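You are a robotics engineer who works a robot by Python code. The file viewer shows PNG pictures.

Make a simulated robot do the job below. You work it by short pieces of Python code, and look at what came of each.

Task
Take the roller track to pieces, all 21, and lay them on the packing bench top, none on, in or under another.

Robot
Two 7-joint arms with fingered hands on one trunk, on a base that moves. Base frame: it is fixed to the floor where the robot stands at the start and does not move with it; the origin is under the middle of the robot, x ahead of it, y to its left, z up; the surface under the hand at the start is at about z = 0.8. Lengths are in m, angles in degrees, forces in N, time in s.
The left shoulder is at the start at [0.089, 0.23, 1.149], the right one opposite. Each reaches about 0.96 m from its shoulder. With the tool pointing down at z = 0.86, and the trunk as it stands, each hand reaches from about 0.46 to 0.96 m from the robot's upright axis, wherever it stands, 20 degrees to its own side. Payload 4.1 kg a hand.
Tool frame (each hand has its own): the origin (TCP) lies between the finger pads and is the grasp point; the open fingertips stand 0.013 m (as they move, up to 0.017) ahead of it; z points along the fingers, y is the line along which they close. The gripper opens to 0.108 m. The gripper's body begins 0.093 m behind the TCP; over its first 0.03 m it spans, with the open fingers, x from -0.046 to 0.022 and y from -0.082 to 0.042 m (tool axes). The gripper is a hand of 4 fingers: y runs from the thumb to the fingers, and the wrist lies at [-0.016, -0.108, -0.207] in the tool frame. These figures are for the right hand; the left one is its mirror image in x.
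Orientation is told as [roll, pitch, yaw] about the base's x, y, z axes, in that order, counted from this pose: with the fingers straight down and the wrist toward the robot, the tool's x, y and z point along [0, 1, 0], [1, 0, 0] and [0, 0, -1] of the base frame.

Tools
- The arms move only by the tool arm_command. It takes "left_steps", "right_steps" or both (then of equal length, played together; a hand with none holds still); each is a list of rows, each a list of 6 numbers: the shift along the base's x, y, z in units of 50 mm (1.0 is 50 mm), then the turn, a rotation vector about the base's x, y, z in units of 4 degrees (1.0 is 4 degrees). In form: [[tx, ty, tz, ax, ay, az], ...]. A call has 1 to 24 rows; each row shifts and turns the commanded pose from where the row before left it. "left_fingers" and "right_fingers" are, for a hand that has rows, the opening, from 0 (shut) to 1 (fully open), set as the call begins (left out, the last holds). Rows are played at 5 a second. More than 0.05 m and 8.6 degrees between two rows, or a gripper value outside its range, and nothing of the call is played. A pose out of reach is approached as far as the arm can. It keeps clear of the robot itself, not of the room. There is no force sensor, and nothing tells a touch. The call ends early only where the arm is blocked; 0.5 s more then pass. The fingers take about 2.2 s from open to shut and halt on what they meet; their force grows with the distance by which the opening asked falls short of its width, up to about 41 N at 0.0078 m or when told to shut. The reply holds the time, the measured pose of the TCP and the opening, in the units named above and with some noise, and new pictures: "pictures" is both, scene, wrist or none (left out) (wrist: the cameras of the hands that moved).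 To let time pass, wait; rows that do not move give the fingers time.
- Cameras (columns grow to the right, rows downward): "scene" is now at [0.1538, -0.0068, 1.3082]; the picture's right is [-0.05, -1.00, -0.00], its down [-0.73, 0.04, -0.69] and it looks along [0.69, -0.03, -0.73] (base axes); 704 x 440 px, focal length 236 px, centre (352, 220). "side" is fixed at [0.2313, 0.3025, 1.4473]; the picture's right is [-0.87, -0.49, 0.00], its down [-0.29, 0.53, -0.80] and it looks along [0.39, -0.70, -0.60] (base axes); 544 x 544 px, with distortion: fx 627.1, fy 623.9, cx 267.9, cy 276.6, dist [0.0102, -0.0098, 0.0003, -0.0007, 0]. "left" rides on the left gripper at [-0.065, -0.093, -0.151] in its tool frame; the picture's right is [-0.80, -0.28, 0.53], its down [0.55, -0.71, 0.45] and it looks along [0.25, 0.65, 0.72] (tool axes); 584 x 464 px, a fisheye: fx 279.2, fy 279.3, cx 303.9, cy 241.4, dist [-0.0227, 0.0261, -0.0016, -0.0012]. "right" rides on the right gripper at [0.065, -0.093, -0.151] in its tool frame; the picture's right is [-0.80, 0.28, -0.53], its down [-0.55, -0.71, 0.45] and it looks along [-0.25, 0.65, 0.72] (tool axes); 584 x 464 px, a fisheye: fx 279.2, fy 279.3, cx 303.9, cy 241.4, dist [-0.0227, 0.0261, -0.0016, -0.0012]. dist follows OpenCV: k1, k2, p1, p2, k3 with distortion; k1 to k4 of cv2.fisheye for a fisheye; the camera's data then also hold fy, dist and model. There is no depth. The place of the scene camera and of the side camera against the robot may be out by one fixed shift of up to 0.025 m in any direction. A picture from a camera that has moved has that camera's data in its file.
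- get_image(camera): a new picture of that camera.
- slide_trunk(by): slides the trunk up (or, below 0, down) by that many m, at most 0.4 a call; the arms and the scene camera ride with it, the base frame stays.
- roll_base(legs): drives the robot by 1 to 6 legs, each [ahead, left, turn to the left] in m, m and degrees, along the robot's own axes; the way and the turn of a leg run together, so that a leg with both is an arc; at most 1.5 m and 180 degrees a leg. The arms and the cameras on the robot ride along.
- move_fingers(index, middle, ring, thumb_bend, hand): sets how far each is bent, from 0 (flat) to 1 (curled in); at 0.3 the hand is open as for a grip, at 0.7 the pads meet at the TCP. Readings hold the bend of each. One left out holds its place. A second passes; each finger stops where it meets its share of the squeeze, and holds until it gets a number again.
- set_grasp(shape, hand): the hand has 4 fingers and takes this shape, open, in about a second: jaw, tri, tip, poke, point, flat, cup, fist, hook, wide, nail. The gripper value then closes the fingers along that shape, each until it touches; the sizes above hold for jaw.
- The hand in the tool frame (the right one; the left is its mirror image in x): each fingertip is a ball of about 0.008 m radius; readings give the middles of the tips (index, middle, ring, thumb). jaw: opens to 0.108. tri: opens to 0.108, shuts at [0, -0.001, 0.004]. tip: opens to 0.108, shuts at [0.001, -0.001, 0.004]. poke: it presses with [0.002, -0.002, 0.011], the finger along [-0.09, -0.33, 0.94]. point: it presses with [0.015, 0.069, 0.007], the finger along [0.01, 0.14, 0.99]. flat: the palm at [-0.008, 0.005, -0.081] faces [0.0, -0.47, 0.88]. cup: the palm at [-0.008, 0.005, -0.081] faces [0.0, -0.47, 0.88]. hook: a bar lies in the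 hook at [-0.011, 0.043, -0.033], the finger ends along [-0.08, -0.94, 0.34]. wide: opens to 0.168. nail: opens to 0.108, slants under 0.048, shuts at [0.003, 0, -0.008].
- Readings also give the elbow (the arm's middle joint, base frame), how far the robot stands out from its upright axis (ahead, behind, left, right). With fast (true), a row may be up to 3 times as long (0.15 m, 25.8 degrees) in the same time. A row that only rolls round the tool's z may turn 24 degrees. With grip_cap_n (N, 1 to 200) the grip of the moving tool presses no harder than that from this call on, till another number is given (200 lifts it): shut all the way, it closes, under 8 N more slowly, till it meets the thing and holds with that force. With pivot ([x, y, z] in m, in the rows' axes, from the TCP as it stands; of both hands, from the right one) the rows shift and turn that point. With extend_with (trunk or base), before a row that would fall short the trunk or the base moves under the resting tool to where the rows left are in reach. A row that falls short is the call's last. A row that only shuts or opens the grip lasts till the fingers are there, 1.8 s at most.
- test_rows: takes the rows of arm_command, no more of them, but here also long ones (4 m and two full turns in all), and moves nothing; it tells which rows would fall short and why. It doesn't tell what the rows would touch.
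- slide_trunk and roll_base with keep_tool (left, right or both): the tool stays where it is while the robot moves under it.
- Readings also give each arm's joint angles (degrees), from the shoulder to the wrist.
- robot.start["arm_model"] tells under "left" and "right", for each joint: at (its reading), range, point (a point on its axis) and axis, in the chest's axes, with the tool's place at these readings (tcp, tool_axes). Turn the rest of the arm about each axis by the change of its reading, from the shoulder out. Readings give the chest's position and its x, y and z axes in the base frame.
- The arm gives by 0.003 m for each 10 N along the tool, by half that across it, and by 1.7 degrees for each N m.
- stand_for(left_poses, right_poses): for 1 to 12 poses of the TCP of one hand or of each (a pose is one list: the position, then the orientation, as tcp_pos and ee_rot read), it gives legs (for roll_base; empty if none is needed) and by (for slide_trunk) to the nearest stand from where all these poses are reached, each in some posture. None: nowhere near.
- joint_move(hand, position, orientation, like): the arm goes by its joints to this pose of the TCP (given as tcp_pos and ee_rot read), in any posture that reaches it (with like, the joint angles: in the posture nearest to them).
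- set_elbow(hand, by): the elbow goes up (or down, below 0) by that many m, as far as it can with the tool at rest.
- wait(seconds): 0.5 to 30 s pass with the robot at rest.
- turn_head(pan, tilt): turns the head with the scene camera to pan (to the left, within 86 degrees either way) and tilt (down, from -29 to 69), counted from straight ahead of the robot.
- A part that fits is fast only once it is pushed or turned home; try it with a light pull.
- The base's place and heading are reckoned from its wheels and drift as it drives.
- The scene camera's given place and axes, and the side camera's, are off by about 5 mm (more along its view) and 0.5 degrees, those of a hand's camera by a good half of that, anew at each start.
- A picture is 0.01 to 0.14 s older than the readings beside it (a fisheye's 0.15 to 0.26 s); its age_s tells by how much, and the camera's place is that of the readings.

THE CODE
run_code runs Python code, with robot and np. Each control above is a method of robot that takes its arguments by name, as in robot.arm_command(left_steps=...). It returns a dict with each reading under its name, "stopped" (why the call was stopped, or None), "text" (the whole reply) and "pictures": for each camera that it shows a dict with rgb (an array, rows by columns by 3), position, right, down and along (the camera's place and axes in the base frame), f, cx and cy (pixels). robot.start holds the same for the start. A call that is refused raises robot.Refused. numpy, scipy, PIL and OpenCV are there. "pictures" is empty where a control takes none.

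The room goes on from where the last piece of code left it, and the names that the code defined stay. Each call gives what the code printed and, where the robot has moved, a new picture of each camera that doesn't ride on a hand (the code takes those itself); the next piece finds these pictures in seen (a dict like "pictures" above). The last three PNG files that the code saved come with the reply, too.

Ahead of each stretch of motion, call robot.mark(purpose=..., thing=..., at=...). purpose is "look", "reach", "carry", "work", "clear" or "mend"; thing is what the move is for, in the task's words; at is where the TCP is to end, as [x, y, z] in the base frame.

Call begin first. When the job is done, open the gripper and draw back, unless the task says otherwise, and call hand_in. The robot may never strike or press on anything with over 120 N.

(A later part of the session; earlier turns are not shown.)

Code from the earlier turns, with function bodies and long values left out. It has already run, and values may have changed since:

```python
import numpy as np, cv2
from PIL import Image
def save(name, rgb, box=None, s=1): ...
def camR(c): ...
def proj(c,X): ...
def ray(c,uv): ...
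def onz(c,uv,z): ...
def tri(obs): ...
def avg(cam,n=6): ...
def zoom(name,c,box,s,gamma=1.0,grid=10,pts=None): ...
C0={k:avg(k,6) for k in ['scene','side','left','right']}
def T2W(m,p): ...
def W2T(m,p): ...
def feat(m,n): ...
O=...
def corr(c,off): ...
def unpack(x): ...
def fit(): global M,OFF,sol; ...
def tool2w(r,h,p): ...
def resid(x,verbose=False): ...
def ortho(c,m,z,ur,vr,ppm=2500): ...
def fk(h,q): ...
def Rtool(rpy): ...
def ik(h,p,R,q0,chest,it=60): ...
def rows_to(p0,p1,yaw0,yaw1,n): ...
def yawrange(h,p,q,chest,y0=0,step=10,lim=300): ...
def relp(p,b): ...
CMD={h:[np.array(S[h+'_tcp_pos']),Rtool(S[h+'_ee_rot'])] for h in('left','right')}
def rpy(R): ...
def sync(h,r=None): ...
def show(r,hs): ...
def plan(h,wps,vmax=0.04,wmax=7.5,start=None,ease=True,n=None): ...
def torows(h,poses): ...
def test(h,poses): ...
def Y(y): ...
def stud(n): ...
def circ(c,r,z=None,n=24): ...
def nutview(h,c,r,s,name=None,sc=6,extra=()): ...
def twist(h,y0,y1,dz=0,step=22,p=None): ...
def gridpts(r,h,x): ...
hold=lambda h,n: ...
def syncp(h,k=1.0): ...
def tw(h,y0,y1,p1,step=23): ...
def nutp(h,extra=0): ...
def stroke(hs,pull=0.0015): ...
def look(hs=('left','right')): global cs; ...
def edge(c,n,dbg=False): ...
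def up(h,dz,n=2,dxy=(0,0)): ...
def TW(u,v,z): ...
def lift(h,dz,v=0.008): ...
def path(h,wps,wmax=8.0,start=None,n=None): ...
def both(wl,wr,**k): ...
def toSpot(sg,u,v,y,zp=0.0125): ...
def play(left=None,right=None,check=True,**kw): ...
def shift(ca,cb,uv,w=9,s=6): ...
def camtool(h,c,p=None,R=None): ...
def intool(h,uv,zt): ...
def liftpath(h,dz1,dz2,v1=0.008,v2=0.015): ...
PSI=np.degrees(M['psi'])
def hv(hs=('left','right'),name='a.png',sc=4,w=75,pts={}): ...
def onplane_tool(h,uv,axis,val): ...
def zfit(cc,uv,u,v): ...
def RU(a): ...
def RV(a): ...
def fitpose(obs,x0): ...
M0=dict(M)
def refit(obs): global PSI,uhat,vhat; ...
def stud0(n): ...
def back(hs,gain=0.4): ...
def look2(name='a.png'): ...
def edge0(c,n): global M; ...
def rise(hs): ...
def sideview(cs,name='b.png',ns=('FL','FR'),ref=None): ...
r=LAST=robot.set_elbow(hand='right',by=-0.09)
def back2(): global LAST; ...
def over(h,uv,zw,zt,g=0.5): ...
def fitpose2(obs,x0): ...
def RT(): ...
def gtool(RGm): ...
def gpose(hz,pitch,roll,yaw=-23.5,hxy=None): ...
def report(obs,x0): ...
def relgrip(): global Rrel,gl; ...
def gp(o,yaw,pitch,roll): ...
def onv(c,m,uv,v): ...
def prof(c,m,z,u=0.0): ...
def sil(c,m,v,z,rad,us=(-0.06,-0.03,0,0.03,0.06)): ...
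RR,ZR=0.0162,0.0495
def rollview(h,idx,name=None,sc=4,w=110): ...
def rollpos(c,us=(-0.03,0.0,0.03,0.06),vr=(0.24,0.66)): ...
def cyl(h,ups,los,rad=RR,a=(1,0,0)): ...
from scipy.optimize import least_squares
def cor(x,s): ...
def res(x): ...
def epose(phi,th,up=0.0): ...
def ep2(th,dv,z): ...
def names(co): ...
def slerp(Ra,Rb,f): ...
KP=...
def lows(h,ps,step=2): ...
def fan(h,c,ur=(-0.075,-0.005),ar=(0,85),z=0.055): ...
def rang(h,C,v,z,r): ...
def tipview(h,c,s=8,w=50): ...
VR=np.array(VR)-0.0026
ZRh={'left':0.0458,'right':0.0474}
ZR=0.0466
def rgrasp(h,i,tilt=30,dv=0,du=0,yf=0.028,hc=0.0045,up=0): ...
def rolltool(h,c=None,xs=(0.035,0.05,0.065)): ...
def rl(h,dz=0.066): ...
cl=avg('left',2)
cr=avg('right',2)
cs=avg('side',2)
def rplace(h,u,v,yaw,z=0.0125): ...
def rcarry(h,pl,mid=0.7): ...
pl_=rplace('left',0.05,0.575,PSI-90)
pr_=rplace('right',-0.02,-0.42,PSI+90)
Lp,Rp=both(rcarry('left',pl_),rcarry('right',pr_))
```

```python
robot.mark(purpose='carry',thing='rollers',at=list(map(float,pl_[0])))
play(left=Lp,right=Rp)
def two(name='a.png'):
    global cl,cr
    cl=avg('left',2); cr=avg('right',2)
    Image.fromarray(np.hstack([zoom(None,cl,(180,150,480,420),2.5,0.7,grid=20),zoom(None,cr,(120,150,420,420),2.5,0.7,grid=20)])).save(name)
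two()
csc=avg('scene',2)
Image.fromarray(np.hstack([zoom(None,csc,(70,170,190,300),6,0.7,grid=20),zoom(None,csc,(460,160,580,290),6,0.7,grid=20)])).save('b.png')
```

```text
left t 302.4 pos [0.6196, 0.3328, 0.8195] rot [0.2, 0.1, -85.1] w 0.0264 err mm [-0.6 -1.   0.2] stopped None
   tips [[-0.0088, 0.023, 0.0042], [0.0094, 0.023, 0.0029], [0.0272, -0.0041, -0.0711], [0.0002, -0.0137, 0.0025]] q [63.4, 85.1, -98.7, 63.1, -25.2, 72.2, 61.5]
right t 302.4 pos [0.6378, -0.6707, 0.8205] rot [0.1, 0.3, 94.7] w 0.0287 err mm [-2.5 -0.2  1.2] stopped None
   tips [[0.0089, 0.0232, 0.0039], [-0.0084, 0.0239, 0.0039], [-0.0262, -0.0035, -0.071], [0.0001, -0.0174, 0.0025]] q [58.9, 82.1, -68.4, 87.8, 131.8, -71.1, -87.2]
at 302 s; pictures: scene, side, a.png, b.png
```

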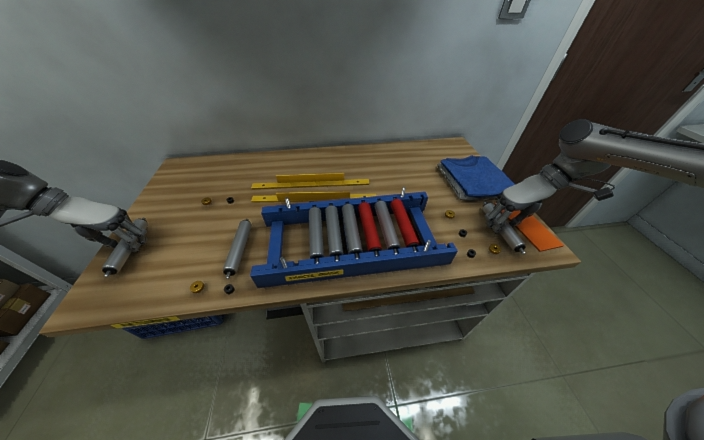

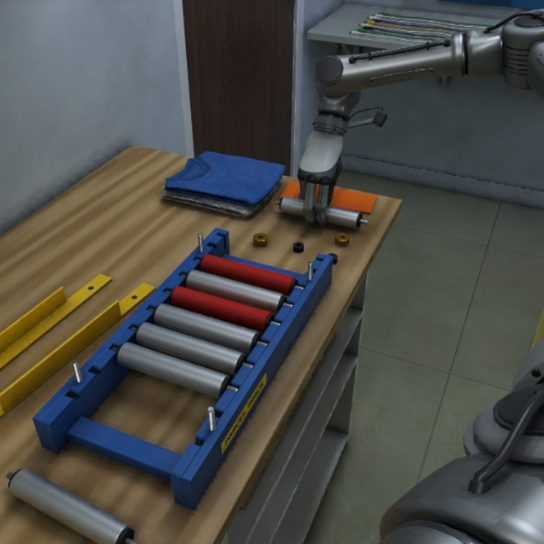

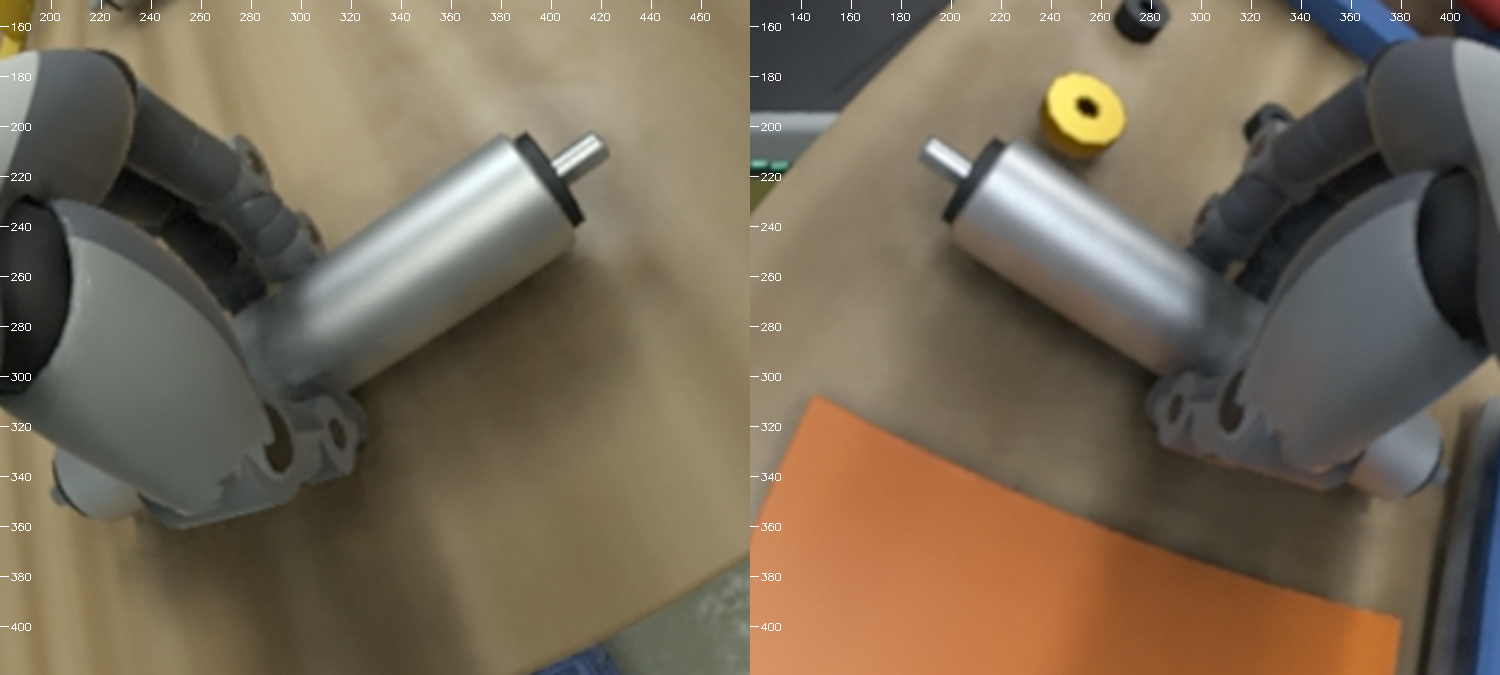

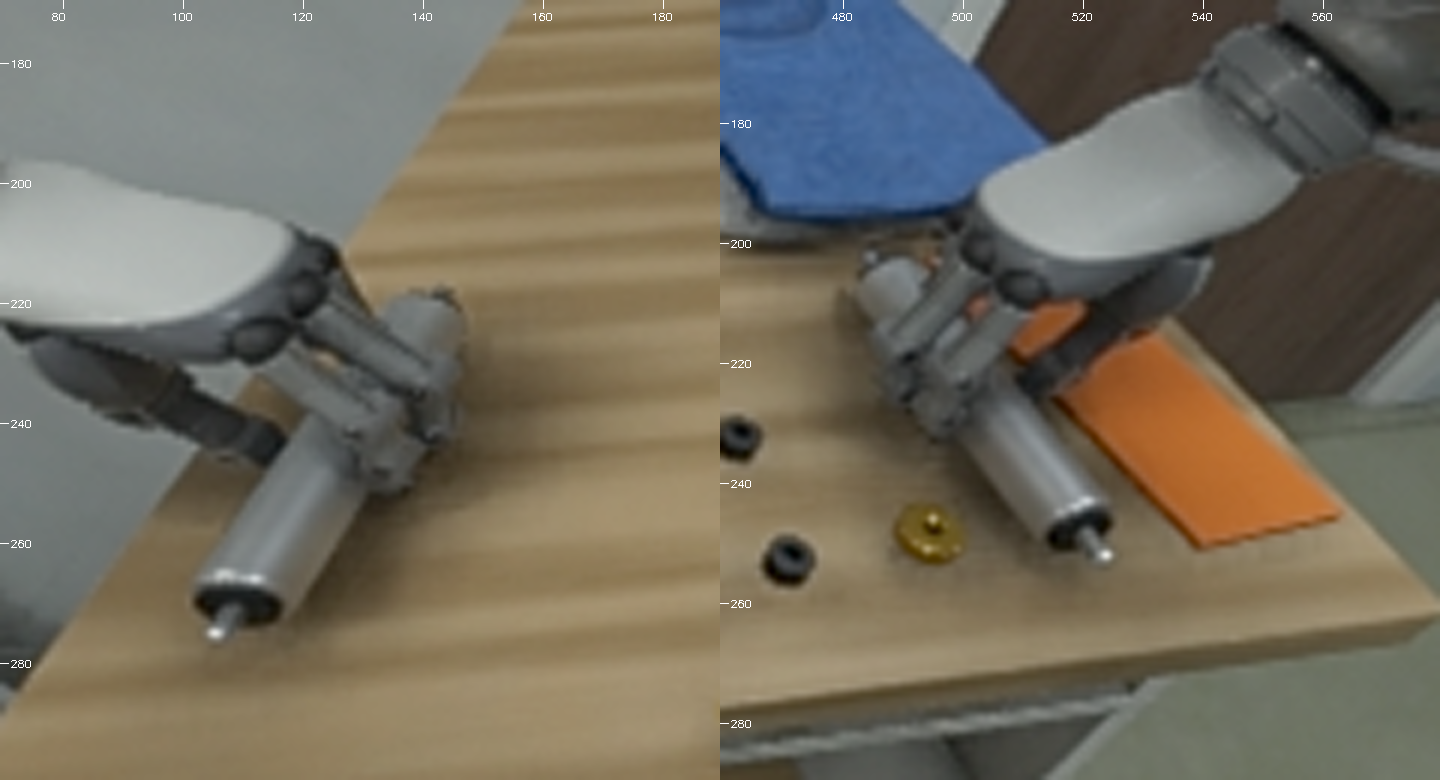

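```python
def pin(h,c):
    """middle of the dark end cap near the camera"""
    im=c['rgb'].astype(float); box=(370,170,450,280) if h=='left' else (160,170,235,280)
    s=im[box[1]:box[3],box[0]:box[2]]; m=(s.sum(2)<0.28*np.median(s.sum(2))).astype(np.uint8)
    n,l,st,ce=cv2.connectedComponentsWithStats(m)
    if n<2: return None
    k=1+np.argmax(st[1:,4]); return (ce[k]+box[:2]).round(1),int(st[k,4])
print(pin('left',cl),pin('right',cr))
robot.mark(purpose='clear',thing='rollers',at=list(map(float,pl_[0])))
play(left=hold('left',1),right=hold('right',1),lf=0.44,rf=0.44)
for k_ in range(3):
    print(pin('left',avg('left',1)),pin('right',avg('right',1)))
two()
```

```text
(array([387.8, 268.5]), 418) (array([222.9, 266.4]), 227)
left t 304.1 pos [0.6196, 0.3331, 0.8195] rot [0.2, 0.1, -85.1] w 0.0483 err mm [-0.6 -0.7  0.2] stopped None
   tips [[-0.009, 0.0306, 0.0044], [0.0092, 0.0309, 0.004], [0.0266, -0.0065, -0.0603], [0.0035, -0.0319, 0.0038]] q [63.4, 85.0, -98.7, 62.9, -25.2, 72.3, 61.4]
right t 304.1 pos [0.6387, -0.6712, 0.8204] rot [0.0, 0.3, 94.7] w 0.0479 err mm [-1.6 -0.7  1.1] stopped None
   tips [[0.0087, 0.0313, 0.004], [-0.0089, 0.0312, 0.0049], [-0.0268, -0.0085, -0.0598], [-0.0033, -0.0327, 0.0036]] q [59.0, 82.1, -68.4, 87.7, 131.8, -71.2, -87.1]
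(array([414.4, 274.6]), 134) (array([221.5, 267.6]), 189)
(array([414. , 274.7]), 127) (array([221. , 267.4]), 219)
(array([413.9, 274.8]), 123) (array([221.3, 267.5]), 204)
at 304 s; pictures: scene, side, a.png
```

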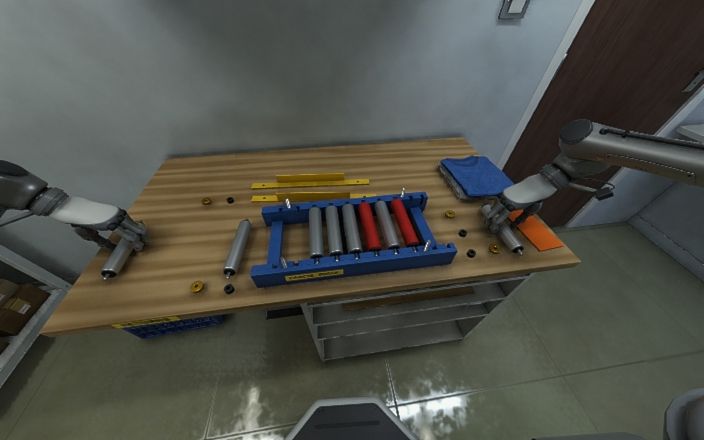

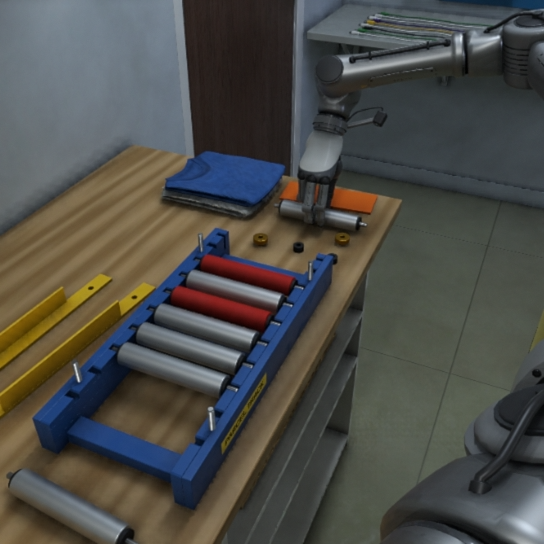

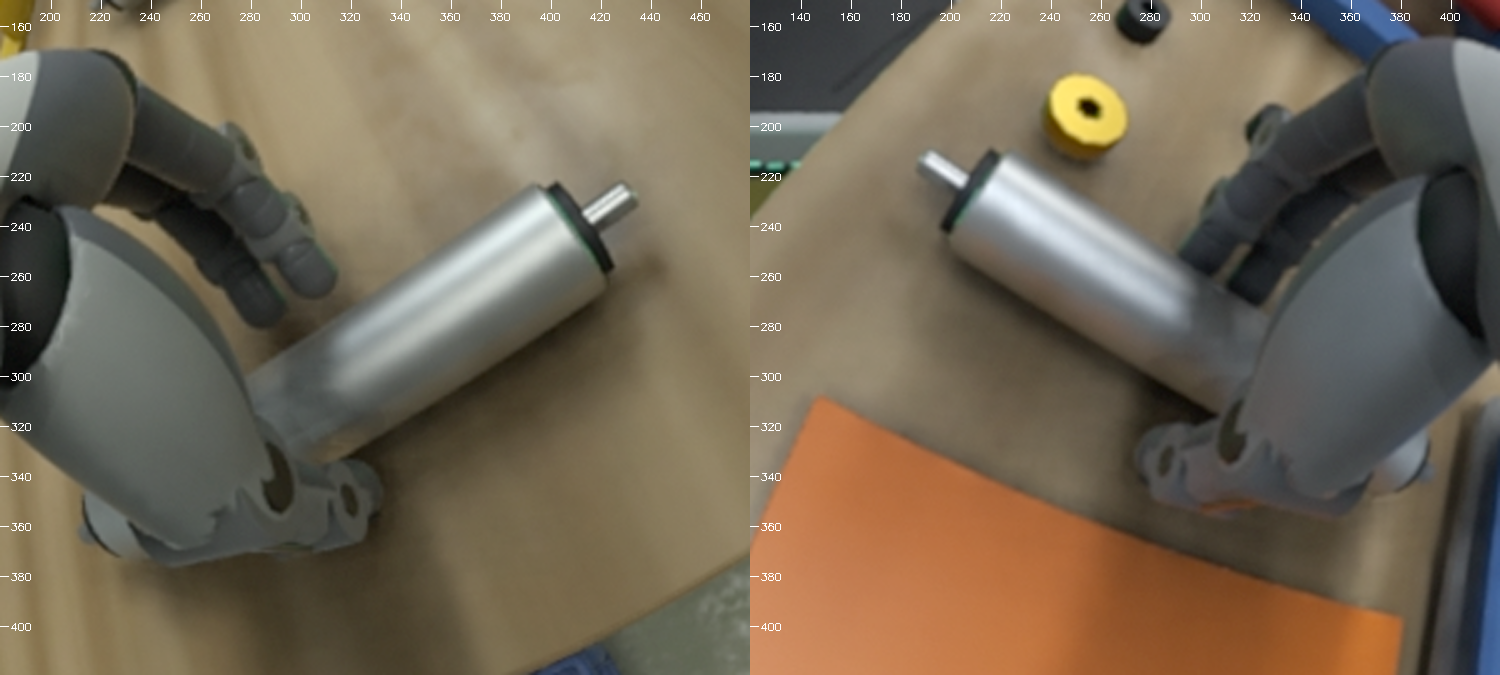

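```python
def lying(h,c,pts_a,pts_b):
    cc=camtool(h,c); p=np.array(LAST[h+'_tcp_pos']); R=Rtool(LAST[h+'_ee_rot']); C=R.T@(cc['position']-p)
    def f(x):
        P=np.array([0,x[0],x[1]]); d=np.array([1,x[2],0.]); d/=np.linalg.norm(d); o=[]
        for uv in pts_a+pts_b:
            r=R.T@ray(cc,np.array(uv,float)); n=np.cross(r,d); n/=np.linalg.norm(n); o.append(abs(n@(P-C))-RR)
        return np.array(o)*1000
    s=least_squares(f,[0,0,0]); return (s.x*1000).round(1),s.fun.round(2)
Lz=lambda x,y:(180+x/2.5-0.5,150+y/2.5-0.5); Rz=lambda x,y:(120+(x-750)/2.5-0.5,150+y/2.5-0.5)
print(lying('left',cl,[Lz(535,186),Lz(400,277),Lz(260,372)],[Lz(605,288),Lz(480,372),Lz(350,452)]))
print(lying('right',cr,[Rz(1008,153),Rz(1100,211),Rz(1180,262)],[Rz(952,245),Rz(1060,316),Rz(1200,404)]))
print(rollpos(avg('scene',2),us=(-0.02,0.0,0.1)))
```

```text
(array([ -0.8,  12. , -24.8]), array([-0.29,  0.36, -0.08, -0.06, -0.08,  0.13]))
(array([11.8, 14.5, -2.6]), array([-0.91,  0.12,  0.73, -0.4 , -0.25,  0.59]))
[[0.2933, 0.5808], [0.2913, 0.5825], []]
at 304 s; pictures: none, as the robot has not moved
```

```python
def rreach(h,i,tilt=30,side=0.0):
    p,R=CMD[h]; sg=1 if h=='left' else -1
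    q,Rq=rgrasp(h,i,tilt,dv=sg*0.001,up=0.024); a=p+[0,0,0.042]+R@np.array([0,side,0])
    b=a+(q-a)*0.25; b[2]=M['zb']+0.095
    c_=a+(q-a)*0.85; c_[2]=M['zb']+0.09
    return [(p+[0,0,0.010]+R@np.array([0,side,0]),R,0.012),(a,R,0.022),(b,slerp(R,Rq,0.25),0.04),(c_,slerp(R,Rq,0.9),0.045),(q,Rq,0.025)]
syncp('left',0.4); syncp('right',0.4)
Lp,Rp=both(rreach('left',2,side=-0.003),rreach('right',7)); print(len(Lp))
lows('right',Rp); lows('left',Lp,2)
robot.mark(purpose='reach',thing='rollers (next at each end)',at=list(map(float,rgrasp('left',2)[0])))
play(left=Lp,right=Rp)
def fanview(il,ir,name='a.png'):
    global cl,cr
    ims=[]
    for h_,idx in(('left',il),('right',ir)):
        if not idx: continue
        c_=avg(h_,2)
        if h_=='left': cl=c_
        else: cr=c_
        im_,an,C_=fan(h_,c_,ar=(40,75),ur=(-0.1,-0.01)); pf=im_[62:115].astype(float).mean(0); g_=np.linalg.norm(np.gradient(np.log(pf+10),axis=0),axis=1)
        im_=((im_/255.)**0.7*255).astype(np.uint8); im_=cv2.resize(im_,None,fx=3,fy=2)
        for a_ in range(40,75,2): x_=int((a_-40)/0.08*3); cv2.line(im_,(x_,0),(x_,8),(255,255,255),1); cv2.putText(im_,str(a_),(x_-8,20),0,0.4,(255,255,0),1)
        for i_ in idx:
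            A=rang(h_,C_,VR[i_],ZRh[h_],RR)
            for a_ in (A if i_==idx[0] else A[1:]): x_=int((a_-40)/0.08*3); cv2.line(im_,(x_,150),(x_,180),(0,255,0),1)
            w_=np.abs(an-A[1])<1.3; k_=np.argmax(g_*w_); print(h_,i_,'far edge pred %.2f seen %.2f'%(A[1],an[k_]),'mm %.1f'%(np.radians(an[k_]-A[1])*np.hypot(C_[1]-VR[i_],C_[2]-ZR)*1000))
        ims.append(im_)
    Image.fromarray(np.vstack(ims)).save(name)
fanview([2,3,4],[7,6,5])
print(rollpos(avg('scene',2),us=(-0.01,0.0,0.1)))
```

```text
17
r [-0.021 -0.424  0.017] z mm [ 13  13  14  55  55  70 110 110 127 127 168 224]
r [-0.021 -0.424  0.039] z mm [ 35  35  36  77  77  92 132 132 149 149 190 246]
r [-0.019 -0.406  0.065] z mm [ 62  62  61 105 105 117 160 160 172 172 213 269]
r [-0.016 -0.363  0.09 ] z mm [ 89  89  84 132 132 137 187 187 190 190 229 283]
r [-0.012 -0.309  0.094] z mm [ 96  96  84 140 140 134 194 194 183 183 220 272]
r [-0.008 -0.253  0.092] z mm [ 97  97  79 141 141 126 194 194 169 169 204 252]
r [-0.004 -0.197  0.09 ] z mm [ 99  99  75 142 142 116 192 192 154 154 186 230]
r [-0.001 -0.165  0.077] z mm [ 87  87  60 130 130 100 179 179 135 135 165 207]
r [ 0.    -0.145  0.065] z mm [ 76  76  48 118 118  86 167 167 120 120 150 191]
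r [ 0.    -0.145  0.065] z mm [ 76  76  48 118 118  86 167 167 120 120 150 191]
l [0.05  0.58  0.018] z mm [ 14  14  15  56  56  71 111 111 128 128 169 225]
l [0.05  0.579 0.055] z mm [ 51  51  52  93  93 108 148 148 165 165 206 262]
l [0.042 0.507 0.079] z mm [ 77  77  74 120 120 128 175 175 182 182 222 277]
l [0.034 0.431 0.095] z mm [ 95  95  87 139 139 139 193 193 190 190 228 281]
l [0.026 0.346 0.093] z mm [ 96  96  82 140 140 131 194 194 178 178 215 265]
l [0.017 0.261 0.092] z mm [ 98  98  78 141 141 123 193 193 165 165 200 247]
l [0.008 0.176 0.09 ] z mm [ 99  99  74 142 142 115 192 192 152 152 184 228]
l [0.003 0.127 0.076] z mm [ 86  86  59 128 128  98 177 177 133 133 164 206]
l [-0.     0.093  0.064] z mm [ 74  74  46 117 117  85 165 165 118 118 148 189]
l [-0.     0.093  0.064] z mm [ 74  74  46 117 117  85 165 165 118 118 148 189]
left t 308.5 pos [0.6143, -0.1552, 0.8696] rot [0.2, -29.8, -85.1] w 0.0476 err mm [ 0.4 -1.4 -1. ] stopped None
   tips [[-0.009, 0.0306, 0.0044], [0.0092, 0.0309, 0.004], [0.0266, -0.0065, -0.0603], [0.0035, -0.0319, 0.0038]] q [63.3, 64.6, -86.8, 108.1, -14.7, 23.5, 80.1]
right t 308.5 pos [0.6339, -0.391, 0.8741] rot [0.4, -29.8, 94.4] w 0.0479 err mm [-1.3 -0.1  1.9] stopped None
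   tips [[0.0087, 0.0313, 0.004], [-0.0089, 0.0312, 0.0049], [-0.0268, -0.0085, -0.0598], [-0.0033, -0.0327, 0.0036]] q [53.8, 69.4, -55.1, 103.0, 145.6, -53.6, -75.2]
left 2 far edge pred 62.09 seen 62.08 mm -0.0
left 3 far edge pred 67.62 seen 67.36 mm -1.0
left 4 far edge pred 71.40 seen 71.44 mm 0.2
right 7 far edge pred 62.74 seen 64.00 mm 4.4
right 6 far edge pred 67.78 seen 68.16 mm 1.6
right 5 far edge pred 71.32 seen 71.44 mm 0.6
[[0.2918, 0.582], [0.2905, 0.5823], [0.3673]]
at 309 s; pictures: scene, side, a.png
```

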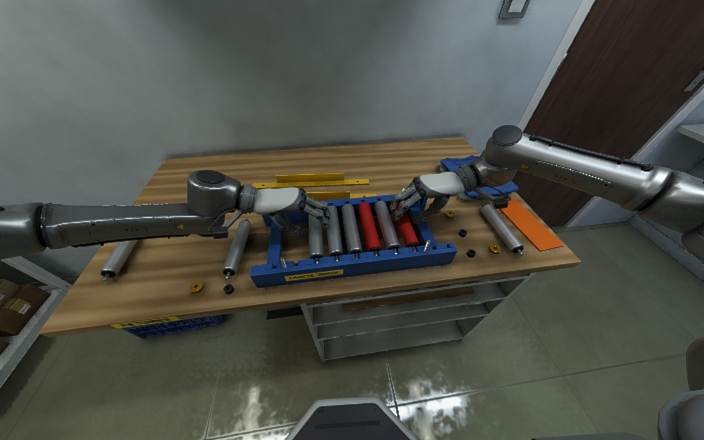

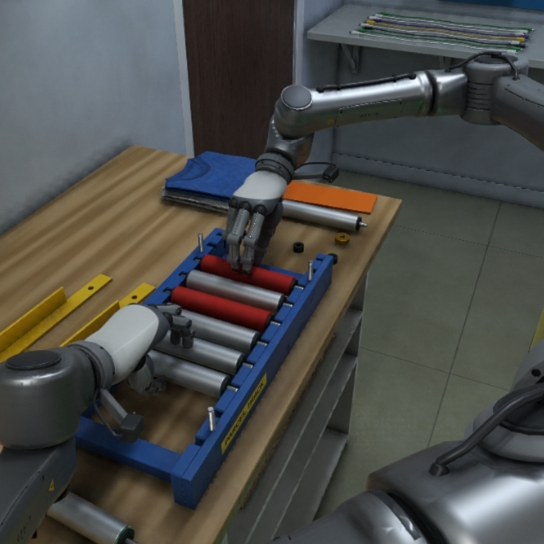

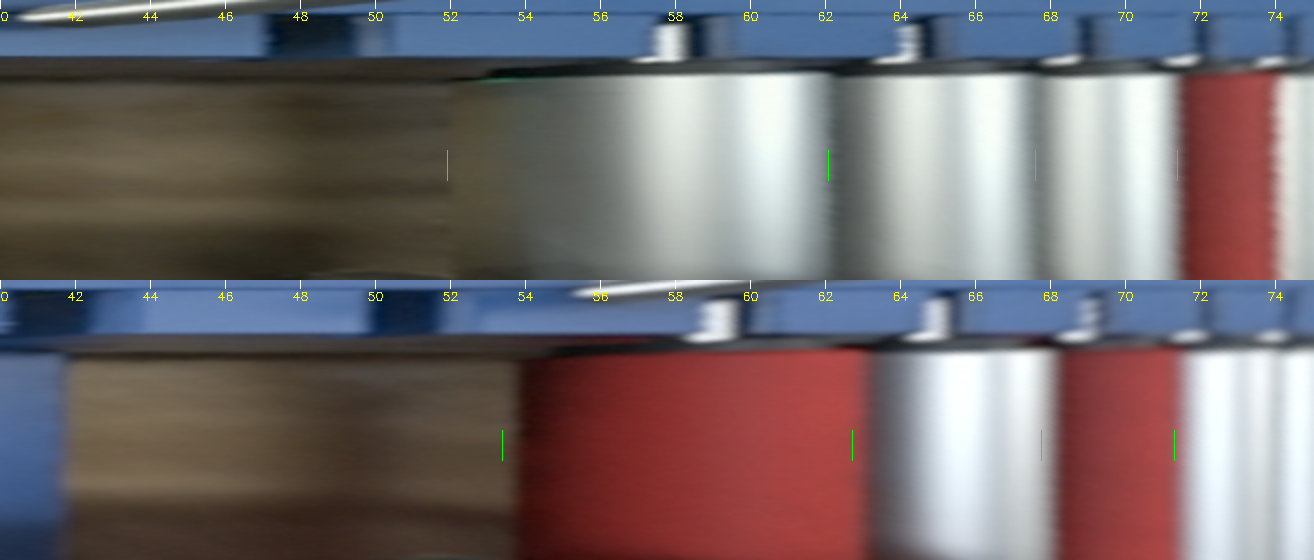

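```python
def rpick(jobs,tilt={'left':30,'right':30}):
    W={}
    for h,i in jobs.items():
        sg=1 if h=='left' else -1; g=rgrasp(h,i,tilt[h],dv=sg*0.001,hc=0.005)
        W[h]=[(g[0]+[0,0,0.014],g[1],0.01),(*g,0.006)]
    n=max(len(path(h,W[h])) for h in W)
    f=lambda v:{('lf' if h=='left' else 'rf'):v for h in jobs}
    play(**{h:path(h,W[h],n=n) for h in W},**f(0.38))
    r=play(**{h:hold(h,1) for h in W},**f(0),grip_cap_n=20)
    for h in jobs:
        w=r[h+'_gripper_width']
        if not 0.025<w<0.034: raise RuntimeError('width %s %.4f'%(h,w))
    robot.mark(purpose='carry',thing='rollers',at=list(map(float,CMD[list(jobs)[0]][0]+[0,0,0.066])))
    play(**{h:path(h,rl(h)) for h in W})
syncp('left',0.8); syncp('right',0.3)
rpick({'left':2,'right':7})
two()
csc=avg('scene',3); cs=avg('side',2); print(shift(C0['side'],cs,O['side']['rNRob']))
Image.fromarray(np.hstack([ortho(corr(cs,OFF['side']),M0,0.003,(0.05,0.5),(-0.45,0.0),1500),ortho(corr(csc,OFF['scene']),M,0.003,(0.05,0.5),(-0.45,0.0),1500)])).save('b.png')
```

```text
left t 310.0 pos [0.6145, -0.1524, 0.8475] rot [0.2, -29.9, -85.1] w 0.0423 err mm [0.6 1.4 0.4] stopped None
   tips [[-0.0084, 0.0284, 0.0038], [0.0084, 0.028, 0.0043], [0.0266, -0.0065, -0.0603], [0.0019, -0.0294, 0.0031]] q [60.6, 63.4, -86.3, 106.5, -14.7, 23.7, 77.7]
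right t 310.0 pos [0.6352, -0.3902, 0.8481] rot [0.4, -29.8, 94.4] w 0.0417 err mm [-0.   0.7 -0.6] stopped None
   tips [[0.0084, 0.0278, 0.0041], [-0.009, 0.0288, 0.0043], [-0.0268, -0.0085, -0.0598], [-0.0015, -0.0288, 0.0028]] q [51.6, 67.5, -55.2, 101.6, 144.1, -53.4, -76.9]
left t 312.5 pos [0.6141, -0.1522, 0.8479] rot [0.2, -29.8, -85.1] w 0.027 err mm [0.2 1.6 0.8] stopped None
   tips [[-0.0081, 0.0262, 0.0042], [0.0098, 0.0263, 0.004], [0.0266, -0.0059, -0.0666], [-0.0001, -0.0128, 0.0023]] q [60.6, 63.3, -86.3, 106.5, -14.8, 23.7, 77.7]
right t 312.5 pos [0.6351, -0.3904, 0.8476] rot [0.5, -29.8, 94.5] w 0.0297 err mm [-0.1  0.5 -1.1] stopped None
   tips [[0.0085, 0.0253, 0.0033], [-0.0094, 0.0258, 0.0033], [-0.0266, -0.0079, -0.0663], [-0.0008, -0.0133, 0.0019]] q [51.6, 67.5, -55.3, 101.7, 144.1, -53.3, -76.9]
left t 314.2 pos [0.6153, -0.1512, 0.9145] rot [0.2, -29.8, -85.1] w 0.0269 err mm [1.4 2.6 1.4] stopped None
   tips [[-0.0081, 0.0262, 0.0042], [0.0097, 0.026, 0.0027], [0.0269, -0.0057, -0.0698], [-0.0001, -0.0128, 0.0023]] q [68.4, 67.6, -87.5, 110.4, -14.2, 24.4, 84.3]
right t 314.2 pos [0.634, -0.389, 0.9146] rot [0.4, -29.7, 94.4] w 0.0288 err mm [-1.2  1.9 -0.1] stopped None
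   tips [[0.0085, 0.0253, 0.0033], [-0.0104, 0.0261, 0.0041], [-0.027, -0.004, -0.0717], [-0.0008, -0.0133, 0.0019]] q [55.9, 71.2, -52.7, 105.0, 145.9, -54.5, -70.6]
([0.12, 0.38], 0.96)
at 314 s; pictures: scene, side, a.png, b.png
```

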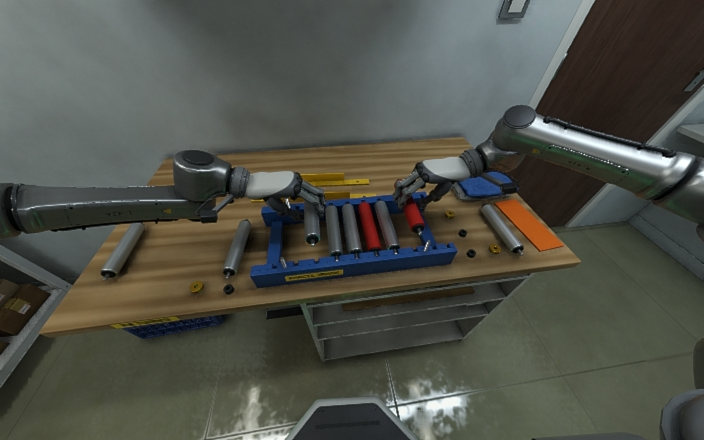

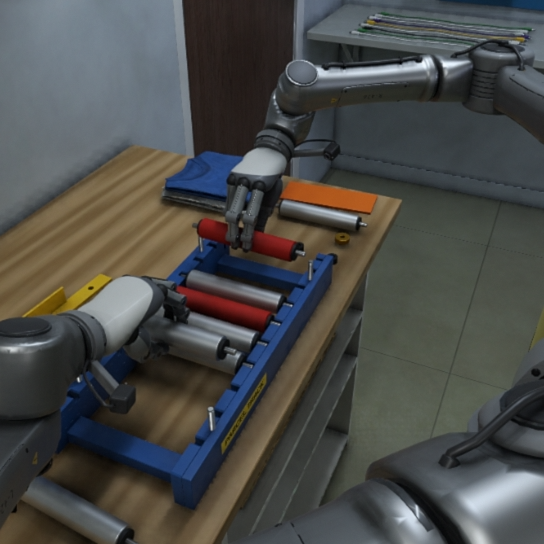

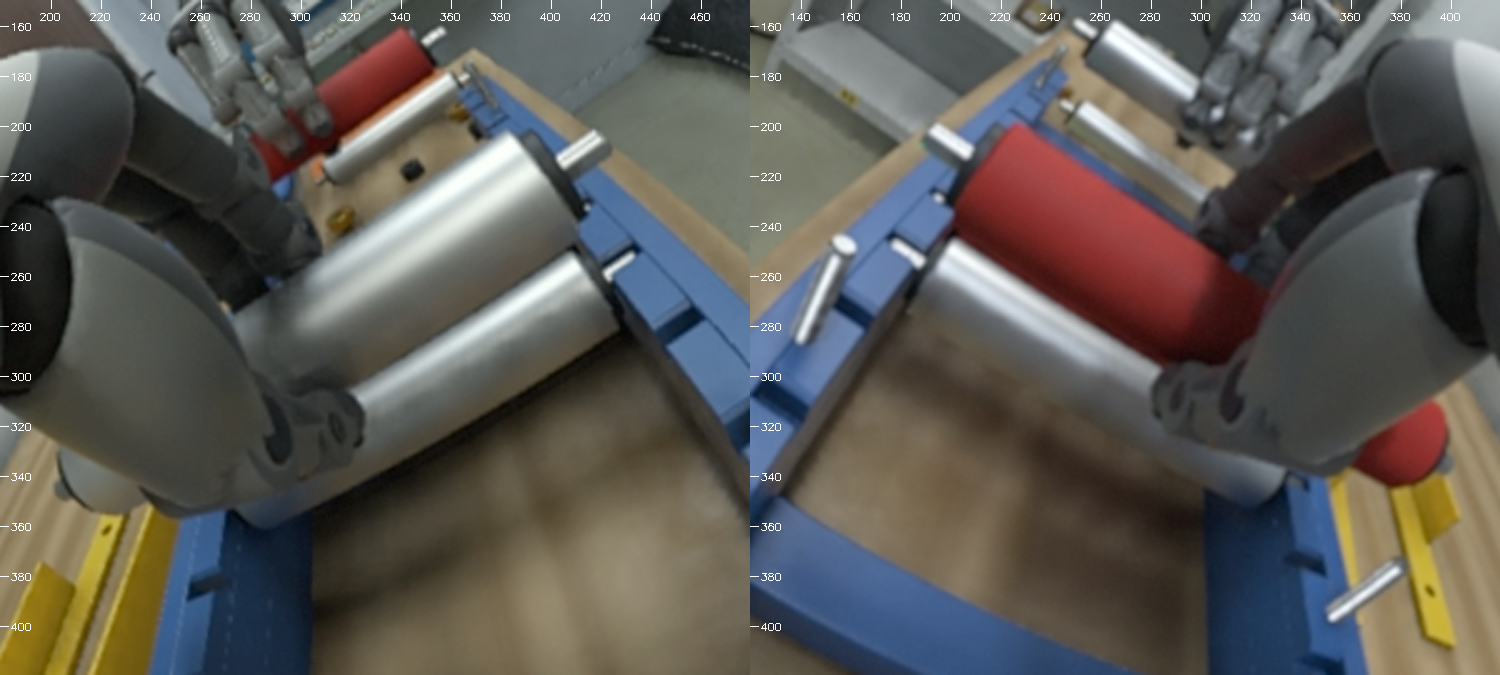

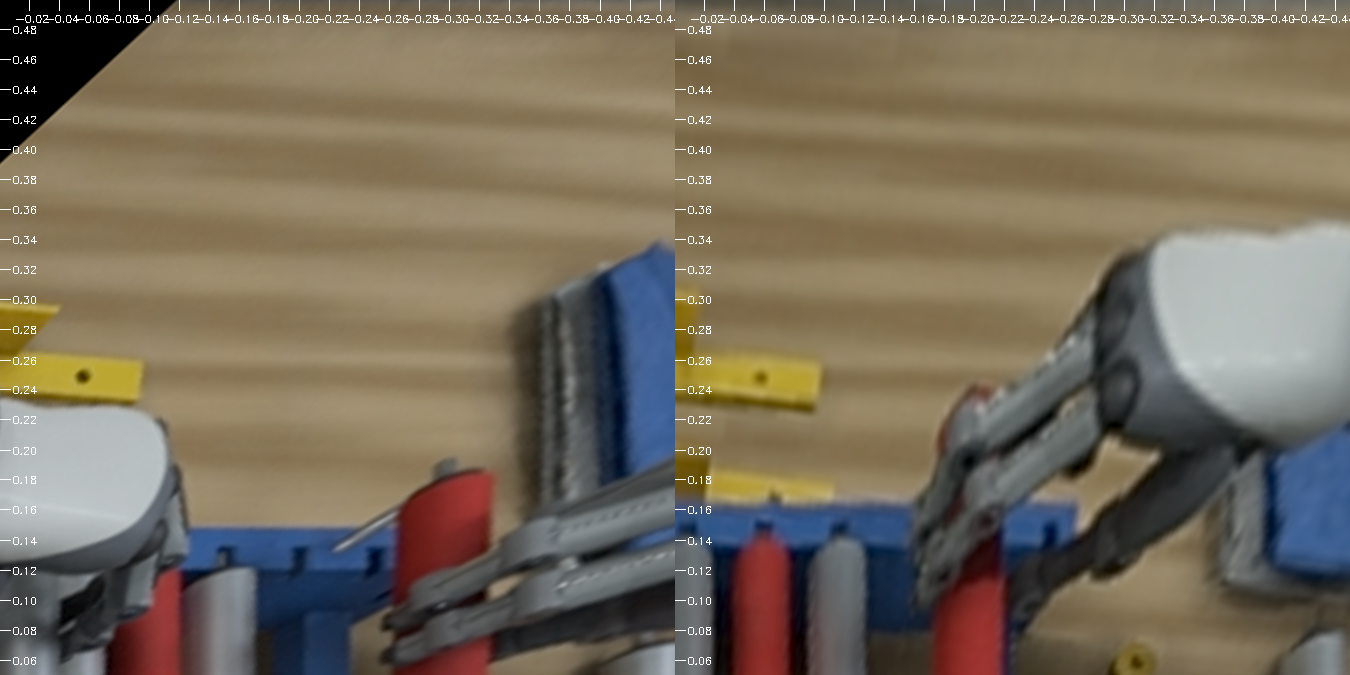

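```python
def rplace(h,u,v,yaw,z=0.0105,y0=0.006):
    R=Y(yaw); p=TW(u,v,z)-R@np.array([0,y0,0]); return p,R
def boxd(P,lo,hi): return np.linalg.norm(np.maximum(np.maximum(np.array(lo)-P,P-np.array(hi)),0),axis=-1)
OBST={'frameF':((0.083,-0.237,0),(0.109,0.234,0.055)),'frameN':((-0.109,-0.237,0),(-0.083,0.234,0.055)),'shirts':((0.10,-0.56,0),(0.35,-0.35,0.045)),'guide1':((0.225,-0.095,0),(0.29,0.305,0.04)),'guide2':((0.16,-0.108,0),(0.215,0.3,0.04))}
for a_ in(-1,1):
    for b_ in(-1,1): OBST['stud%d%d'%(a_,b_)]=((a_*0.0955-0.004,b_*0.16-0.006,0),(a_*0.0955+0.004,b_*0.16+0.004,0.089))
KR=np.array([0.008,0.008,0.008,0.011,0.011,0.013,0,0,0,0,0.025,0.05])
def clear(h,ps,held=True,skip=0):
    K=KP*([-1,1,1] if h=='left' else [1,1,1]); Kr=KR
    K=np.vstack([K,[[0,-0.04,-0.02],[0,0.036,-0.012]]]); Kr=np.r_[Kr,0.011,0.011]
    if held:
        xs=np.arange(-0.08,0.081,0.005); K=np.vstack([K,[[x,0.006,-0.005] for x in xs],[[-0.095,0.006,-0.005],[0.095,0.006,-0.005]]]); Kr=np.r_[Kr,[0.016]*len(xs),0.004,0.004]
    al=[tuple(CMD[h])]+list(ps); best={}
    for j,(a,b) in enumerate(zip(al,al[1:])):
        if j<skip: continue
        for f in(0.25,0.5,0.75,1):
            p=a[0]+f*(b[0]-a[0]); R=slerp(a[1],b[1],f); P=np.array([W2T(M,p+R@k) for k in K])
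            for n,(lo,hi) in OBST.items():
                d=boxd(P,lo,hi)-Kr; k=int(np.argmin(d))
                if d[k]<best.get(n,(9,))[0]: best[n]=(round(float(d[k]),3),j,k)
    return {n:v for n,v in best.items() if v[0]<0.03}
def rcarry_back(pl):
    p,R=CMD['right']; q,Rq=pl; T=W2T(M,p); Q=W2T(M,q); Rm=lambda f,t:RU(t)@Y(PSI+90*(1-f))
    return [(TW(0.05,T[1]+0.2*(Q[1]-T[1]),0.128),Rm(0.18,18),0.035),(TW(0.6*Q[0]+0.03,T[1]+0.8*(Q[1]-T[1]),0.118),Rm(0.72,4),0.04),(TW(Q[0]-0.008,Q[1],0.062),Rq,0.035),(q+[0,0,0.018],Rq,0.02),(q,Rq,0.007)]
syncp('left',0.4); syncp('right',0.4)
pl_=rplace('left',0.05,0.512,PSI-90); pr_=rplace('right',0.315,-0.226,PSI)
Lp,Rp=both(rcarry('left',pl_),rcarry_back(pr_)); print(len(Lp))
print(clear('left',Lp),clear('right',Rp))
print(test('left',Lp)[:300],test('right',Rp)[:300])
```

```text
18
{'stud-11': (0.015, 2, 14), 'stud11': (0.009, 2, 46)} {'shirts': (0.025, 17, 47), 'stud-1-1': (0.018, 0, 46), 'stud1-1': (0.013, 0, 14)}
every row is in reach every row is in reach
at 314 s; pictures: scene, side
```

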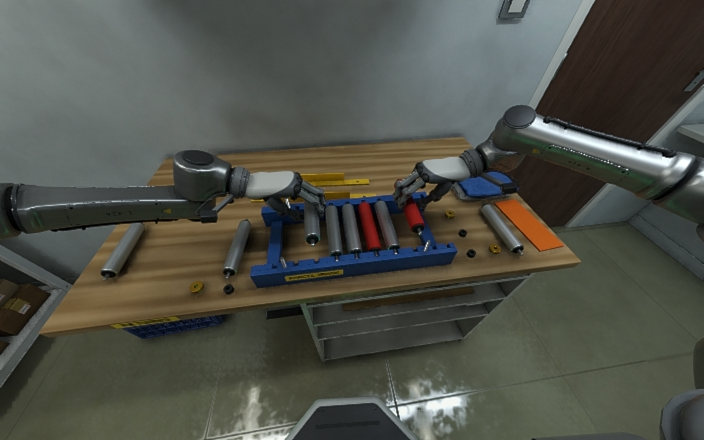

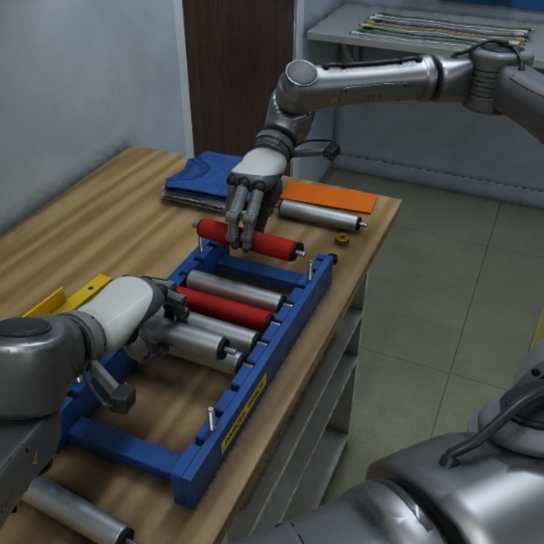

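```python
def rcarry(h,pl):
    p,R=CMD[h]; q,Rq=pl; d=q-p; d[2]=0; L=np.linalg.norm(d); e=d/L; T=W2T(M,p)
    return [(TW(0.005,0.19,0.114),slerp(R,Rq,0.35),0.04),(np.r_[(q-e*0.02)[:2],q[2]+0.06],Rq,0.04),(q+[0,0,0.018],Rq,0.02),(q,Rq,0.007)]
pl_=rplace('left',0.05,0.504,PSI-90)
Lp,Rp=both(rcarry('left',pl_),rcarry_back(pr_)); print(clear('left',Lp))
robot.mark(purpose='carry',thing='rollers',at=list(map(float,pl_[0])))
play(left=Lp,right=Rp)
two()
```

```text
{'stud-11': (0.017, 2, 14), 'stud11': (0.015, 2, 46)}
left t 319.0 pos [0.6267, 0.2657, 0.8182] rot [0.0, 0.1, -85.0] w 0.0276 err mm [0.3 0.2 0.9] stopped None
   tips [[-0.009, 0.0247, 0.0043], [0.0089, 0.0244, 0.0033], [0.0269, -0.0057, -0.0698], [-0.0001, -0.0128, 0.0023]] q [69.8, 85.5, -104.5, 75.3, -25.6, 62.3, 67.6]
right t 319.0 pos [0.9504, -0.4444, 0.8164] rot [0.0, 0.1, 4.9] w 0.0294 err mm [ 0.1 -0.1 -0.9] stopped None
   tips [[0.0111, 0.0267, 0.0037], [-0.0104, 0.0261, 0.0041], [-0.027, -0.004, -0.0717], [-0.0008, -0.0133, 0.0019]] q [83.5, 41.2, -100.6, 63.5, 73.4, -36.0, 51.6]
at 319 s; pictures: scene, side, a.png
```

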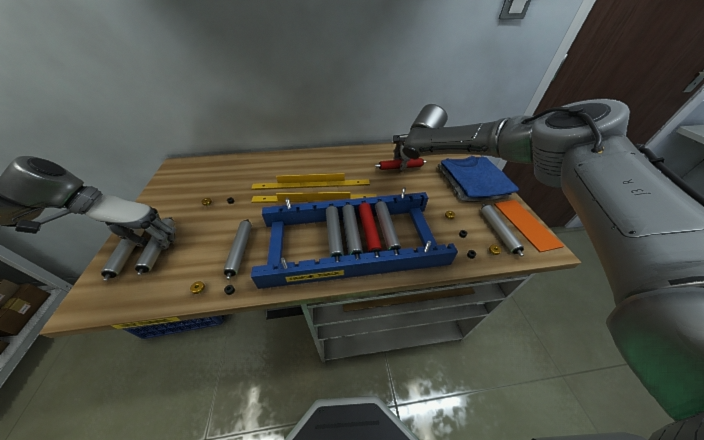

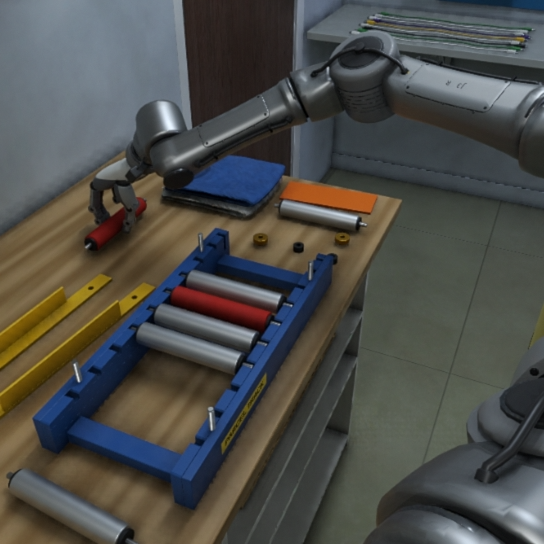

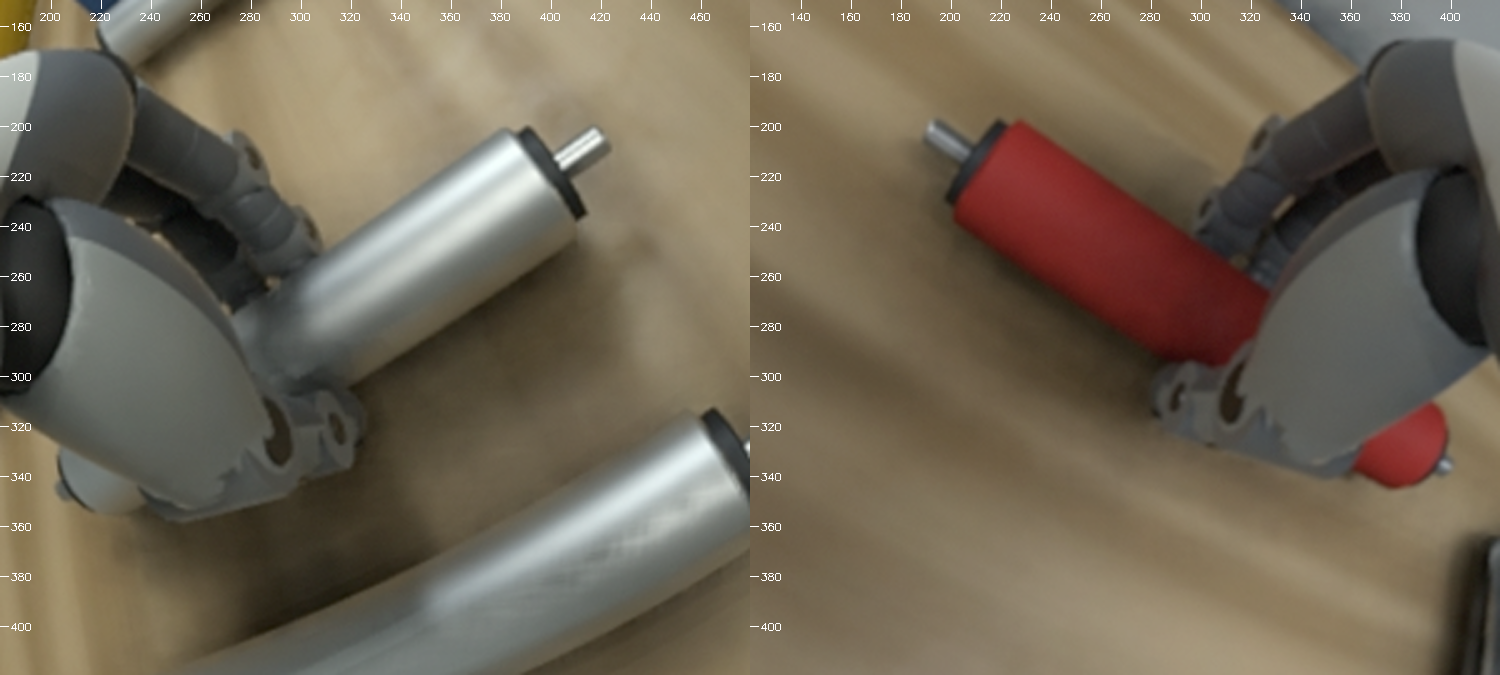

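```python
import time
def release(hs=('left','right'),o=0.45):
    robot.mark(purpose='clear',thing='rollers',at=list(map(float,CMD[hs[0]][0])))
    play(**{h:hold(h,1) for h in hs},**{('lf' if h=='left' else 'rf'):o for h in hs})
    A={h:avg(h,1) for h in hs}; time.sleep(0.4); Bb={h:avg(h,1) for h in hs}
    for h in hs:
        box=(385,190,450,280) if h=='left' else (170,185,235,275)
        f=lambda c:cv2.cvtColor(c['rgb'][box[1]:box[3],box[0]:box[2]],cv2.COLOR_RGB2GRAY).astype(np.float32)
        print(h,'moved px',np.round(cv2.phaseCorrelate(f(A[h]),f(Bb[h]))[0],2))
release()
two()
```

```text
left t 321.9 pos [0.6272, 0.2658, 0.8179] rot [0.0, 0.1, -85.0] w 0.0513 err mm [0.8 0.3 0.6] stopped None
   tips [[-0.0088, 0.034, 0.0039], [0.0084, 0.0333, 0.0034], [0.0272, -0.0091, -0.0605], [0.003, -0.0308, 0.0025]] q [69.7, 85.3, -104.5, 75.0, -25.5, 62.4, 67.6]
right t 321.9 pos [0.9502, -0.4436, 0.8179] rot [0.0, 0.1, 4.9] w 0.0494 err mm [-0.1  0.7  0.6] stopped None
   tips [[0.0096, 0.0321, 0.0042], [-0.0101, 0.0319, 0.0042], [-0.0264, -0.0077, -0.0601], [-0.0027, -0.0336, 0.0036]] q [83.5, 41.1, -100.6, 63.5, 73.4, -36.1, 51.5]
left moved px [-0.03  0.03]
right moved px [-0.01 -0.05]
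at 322 s; pictures: scene, side, a.png
```

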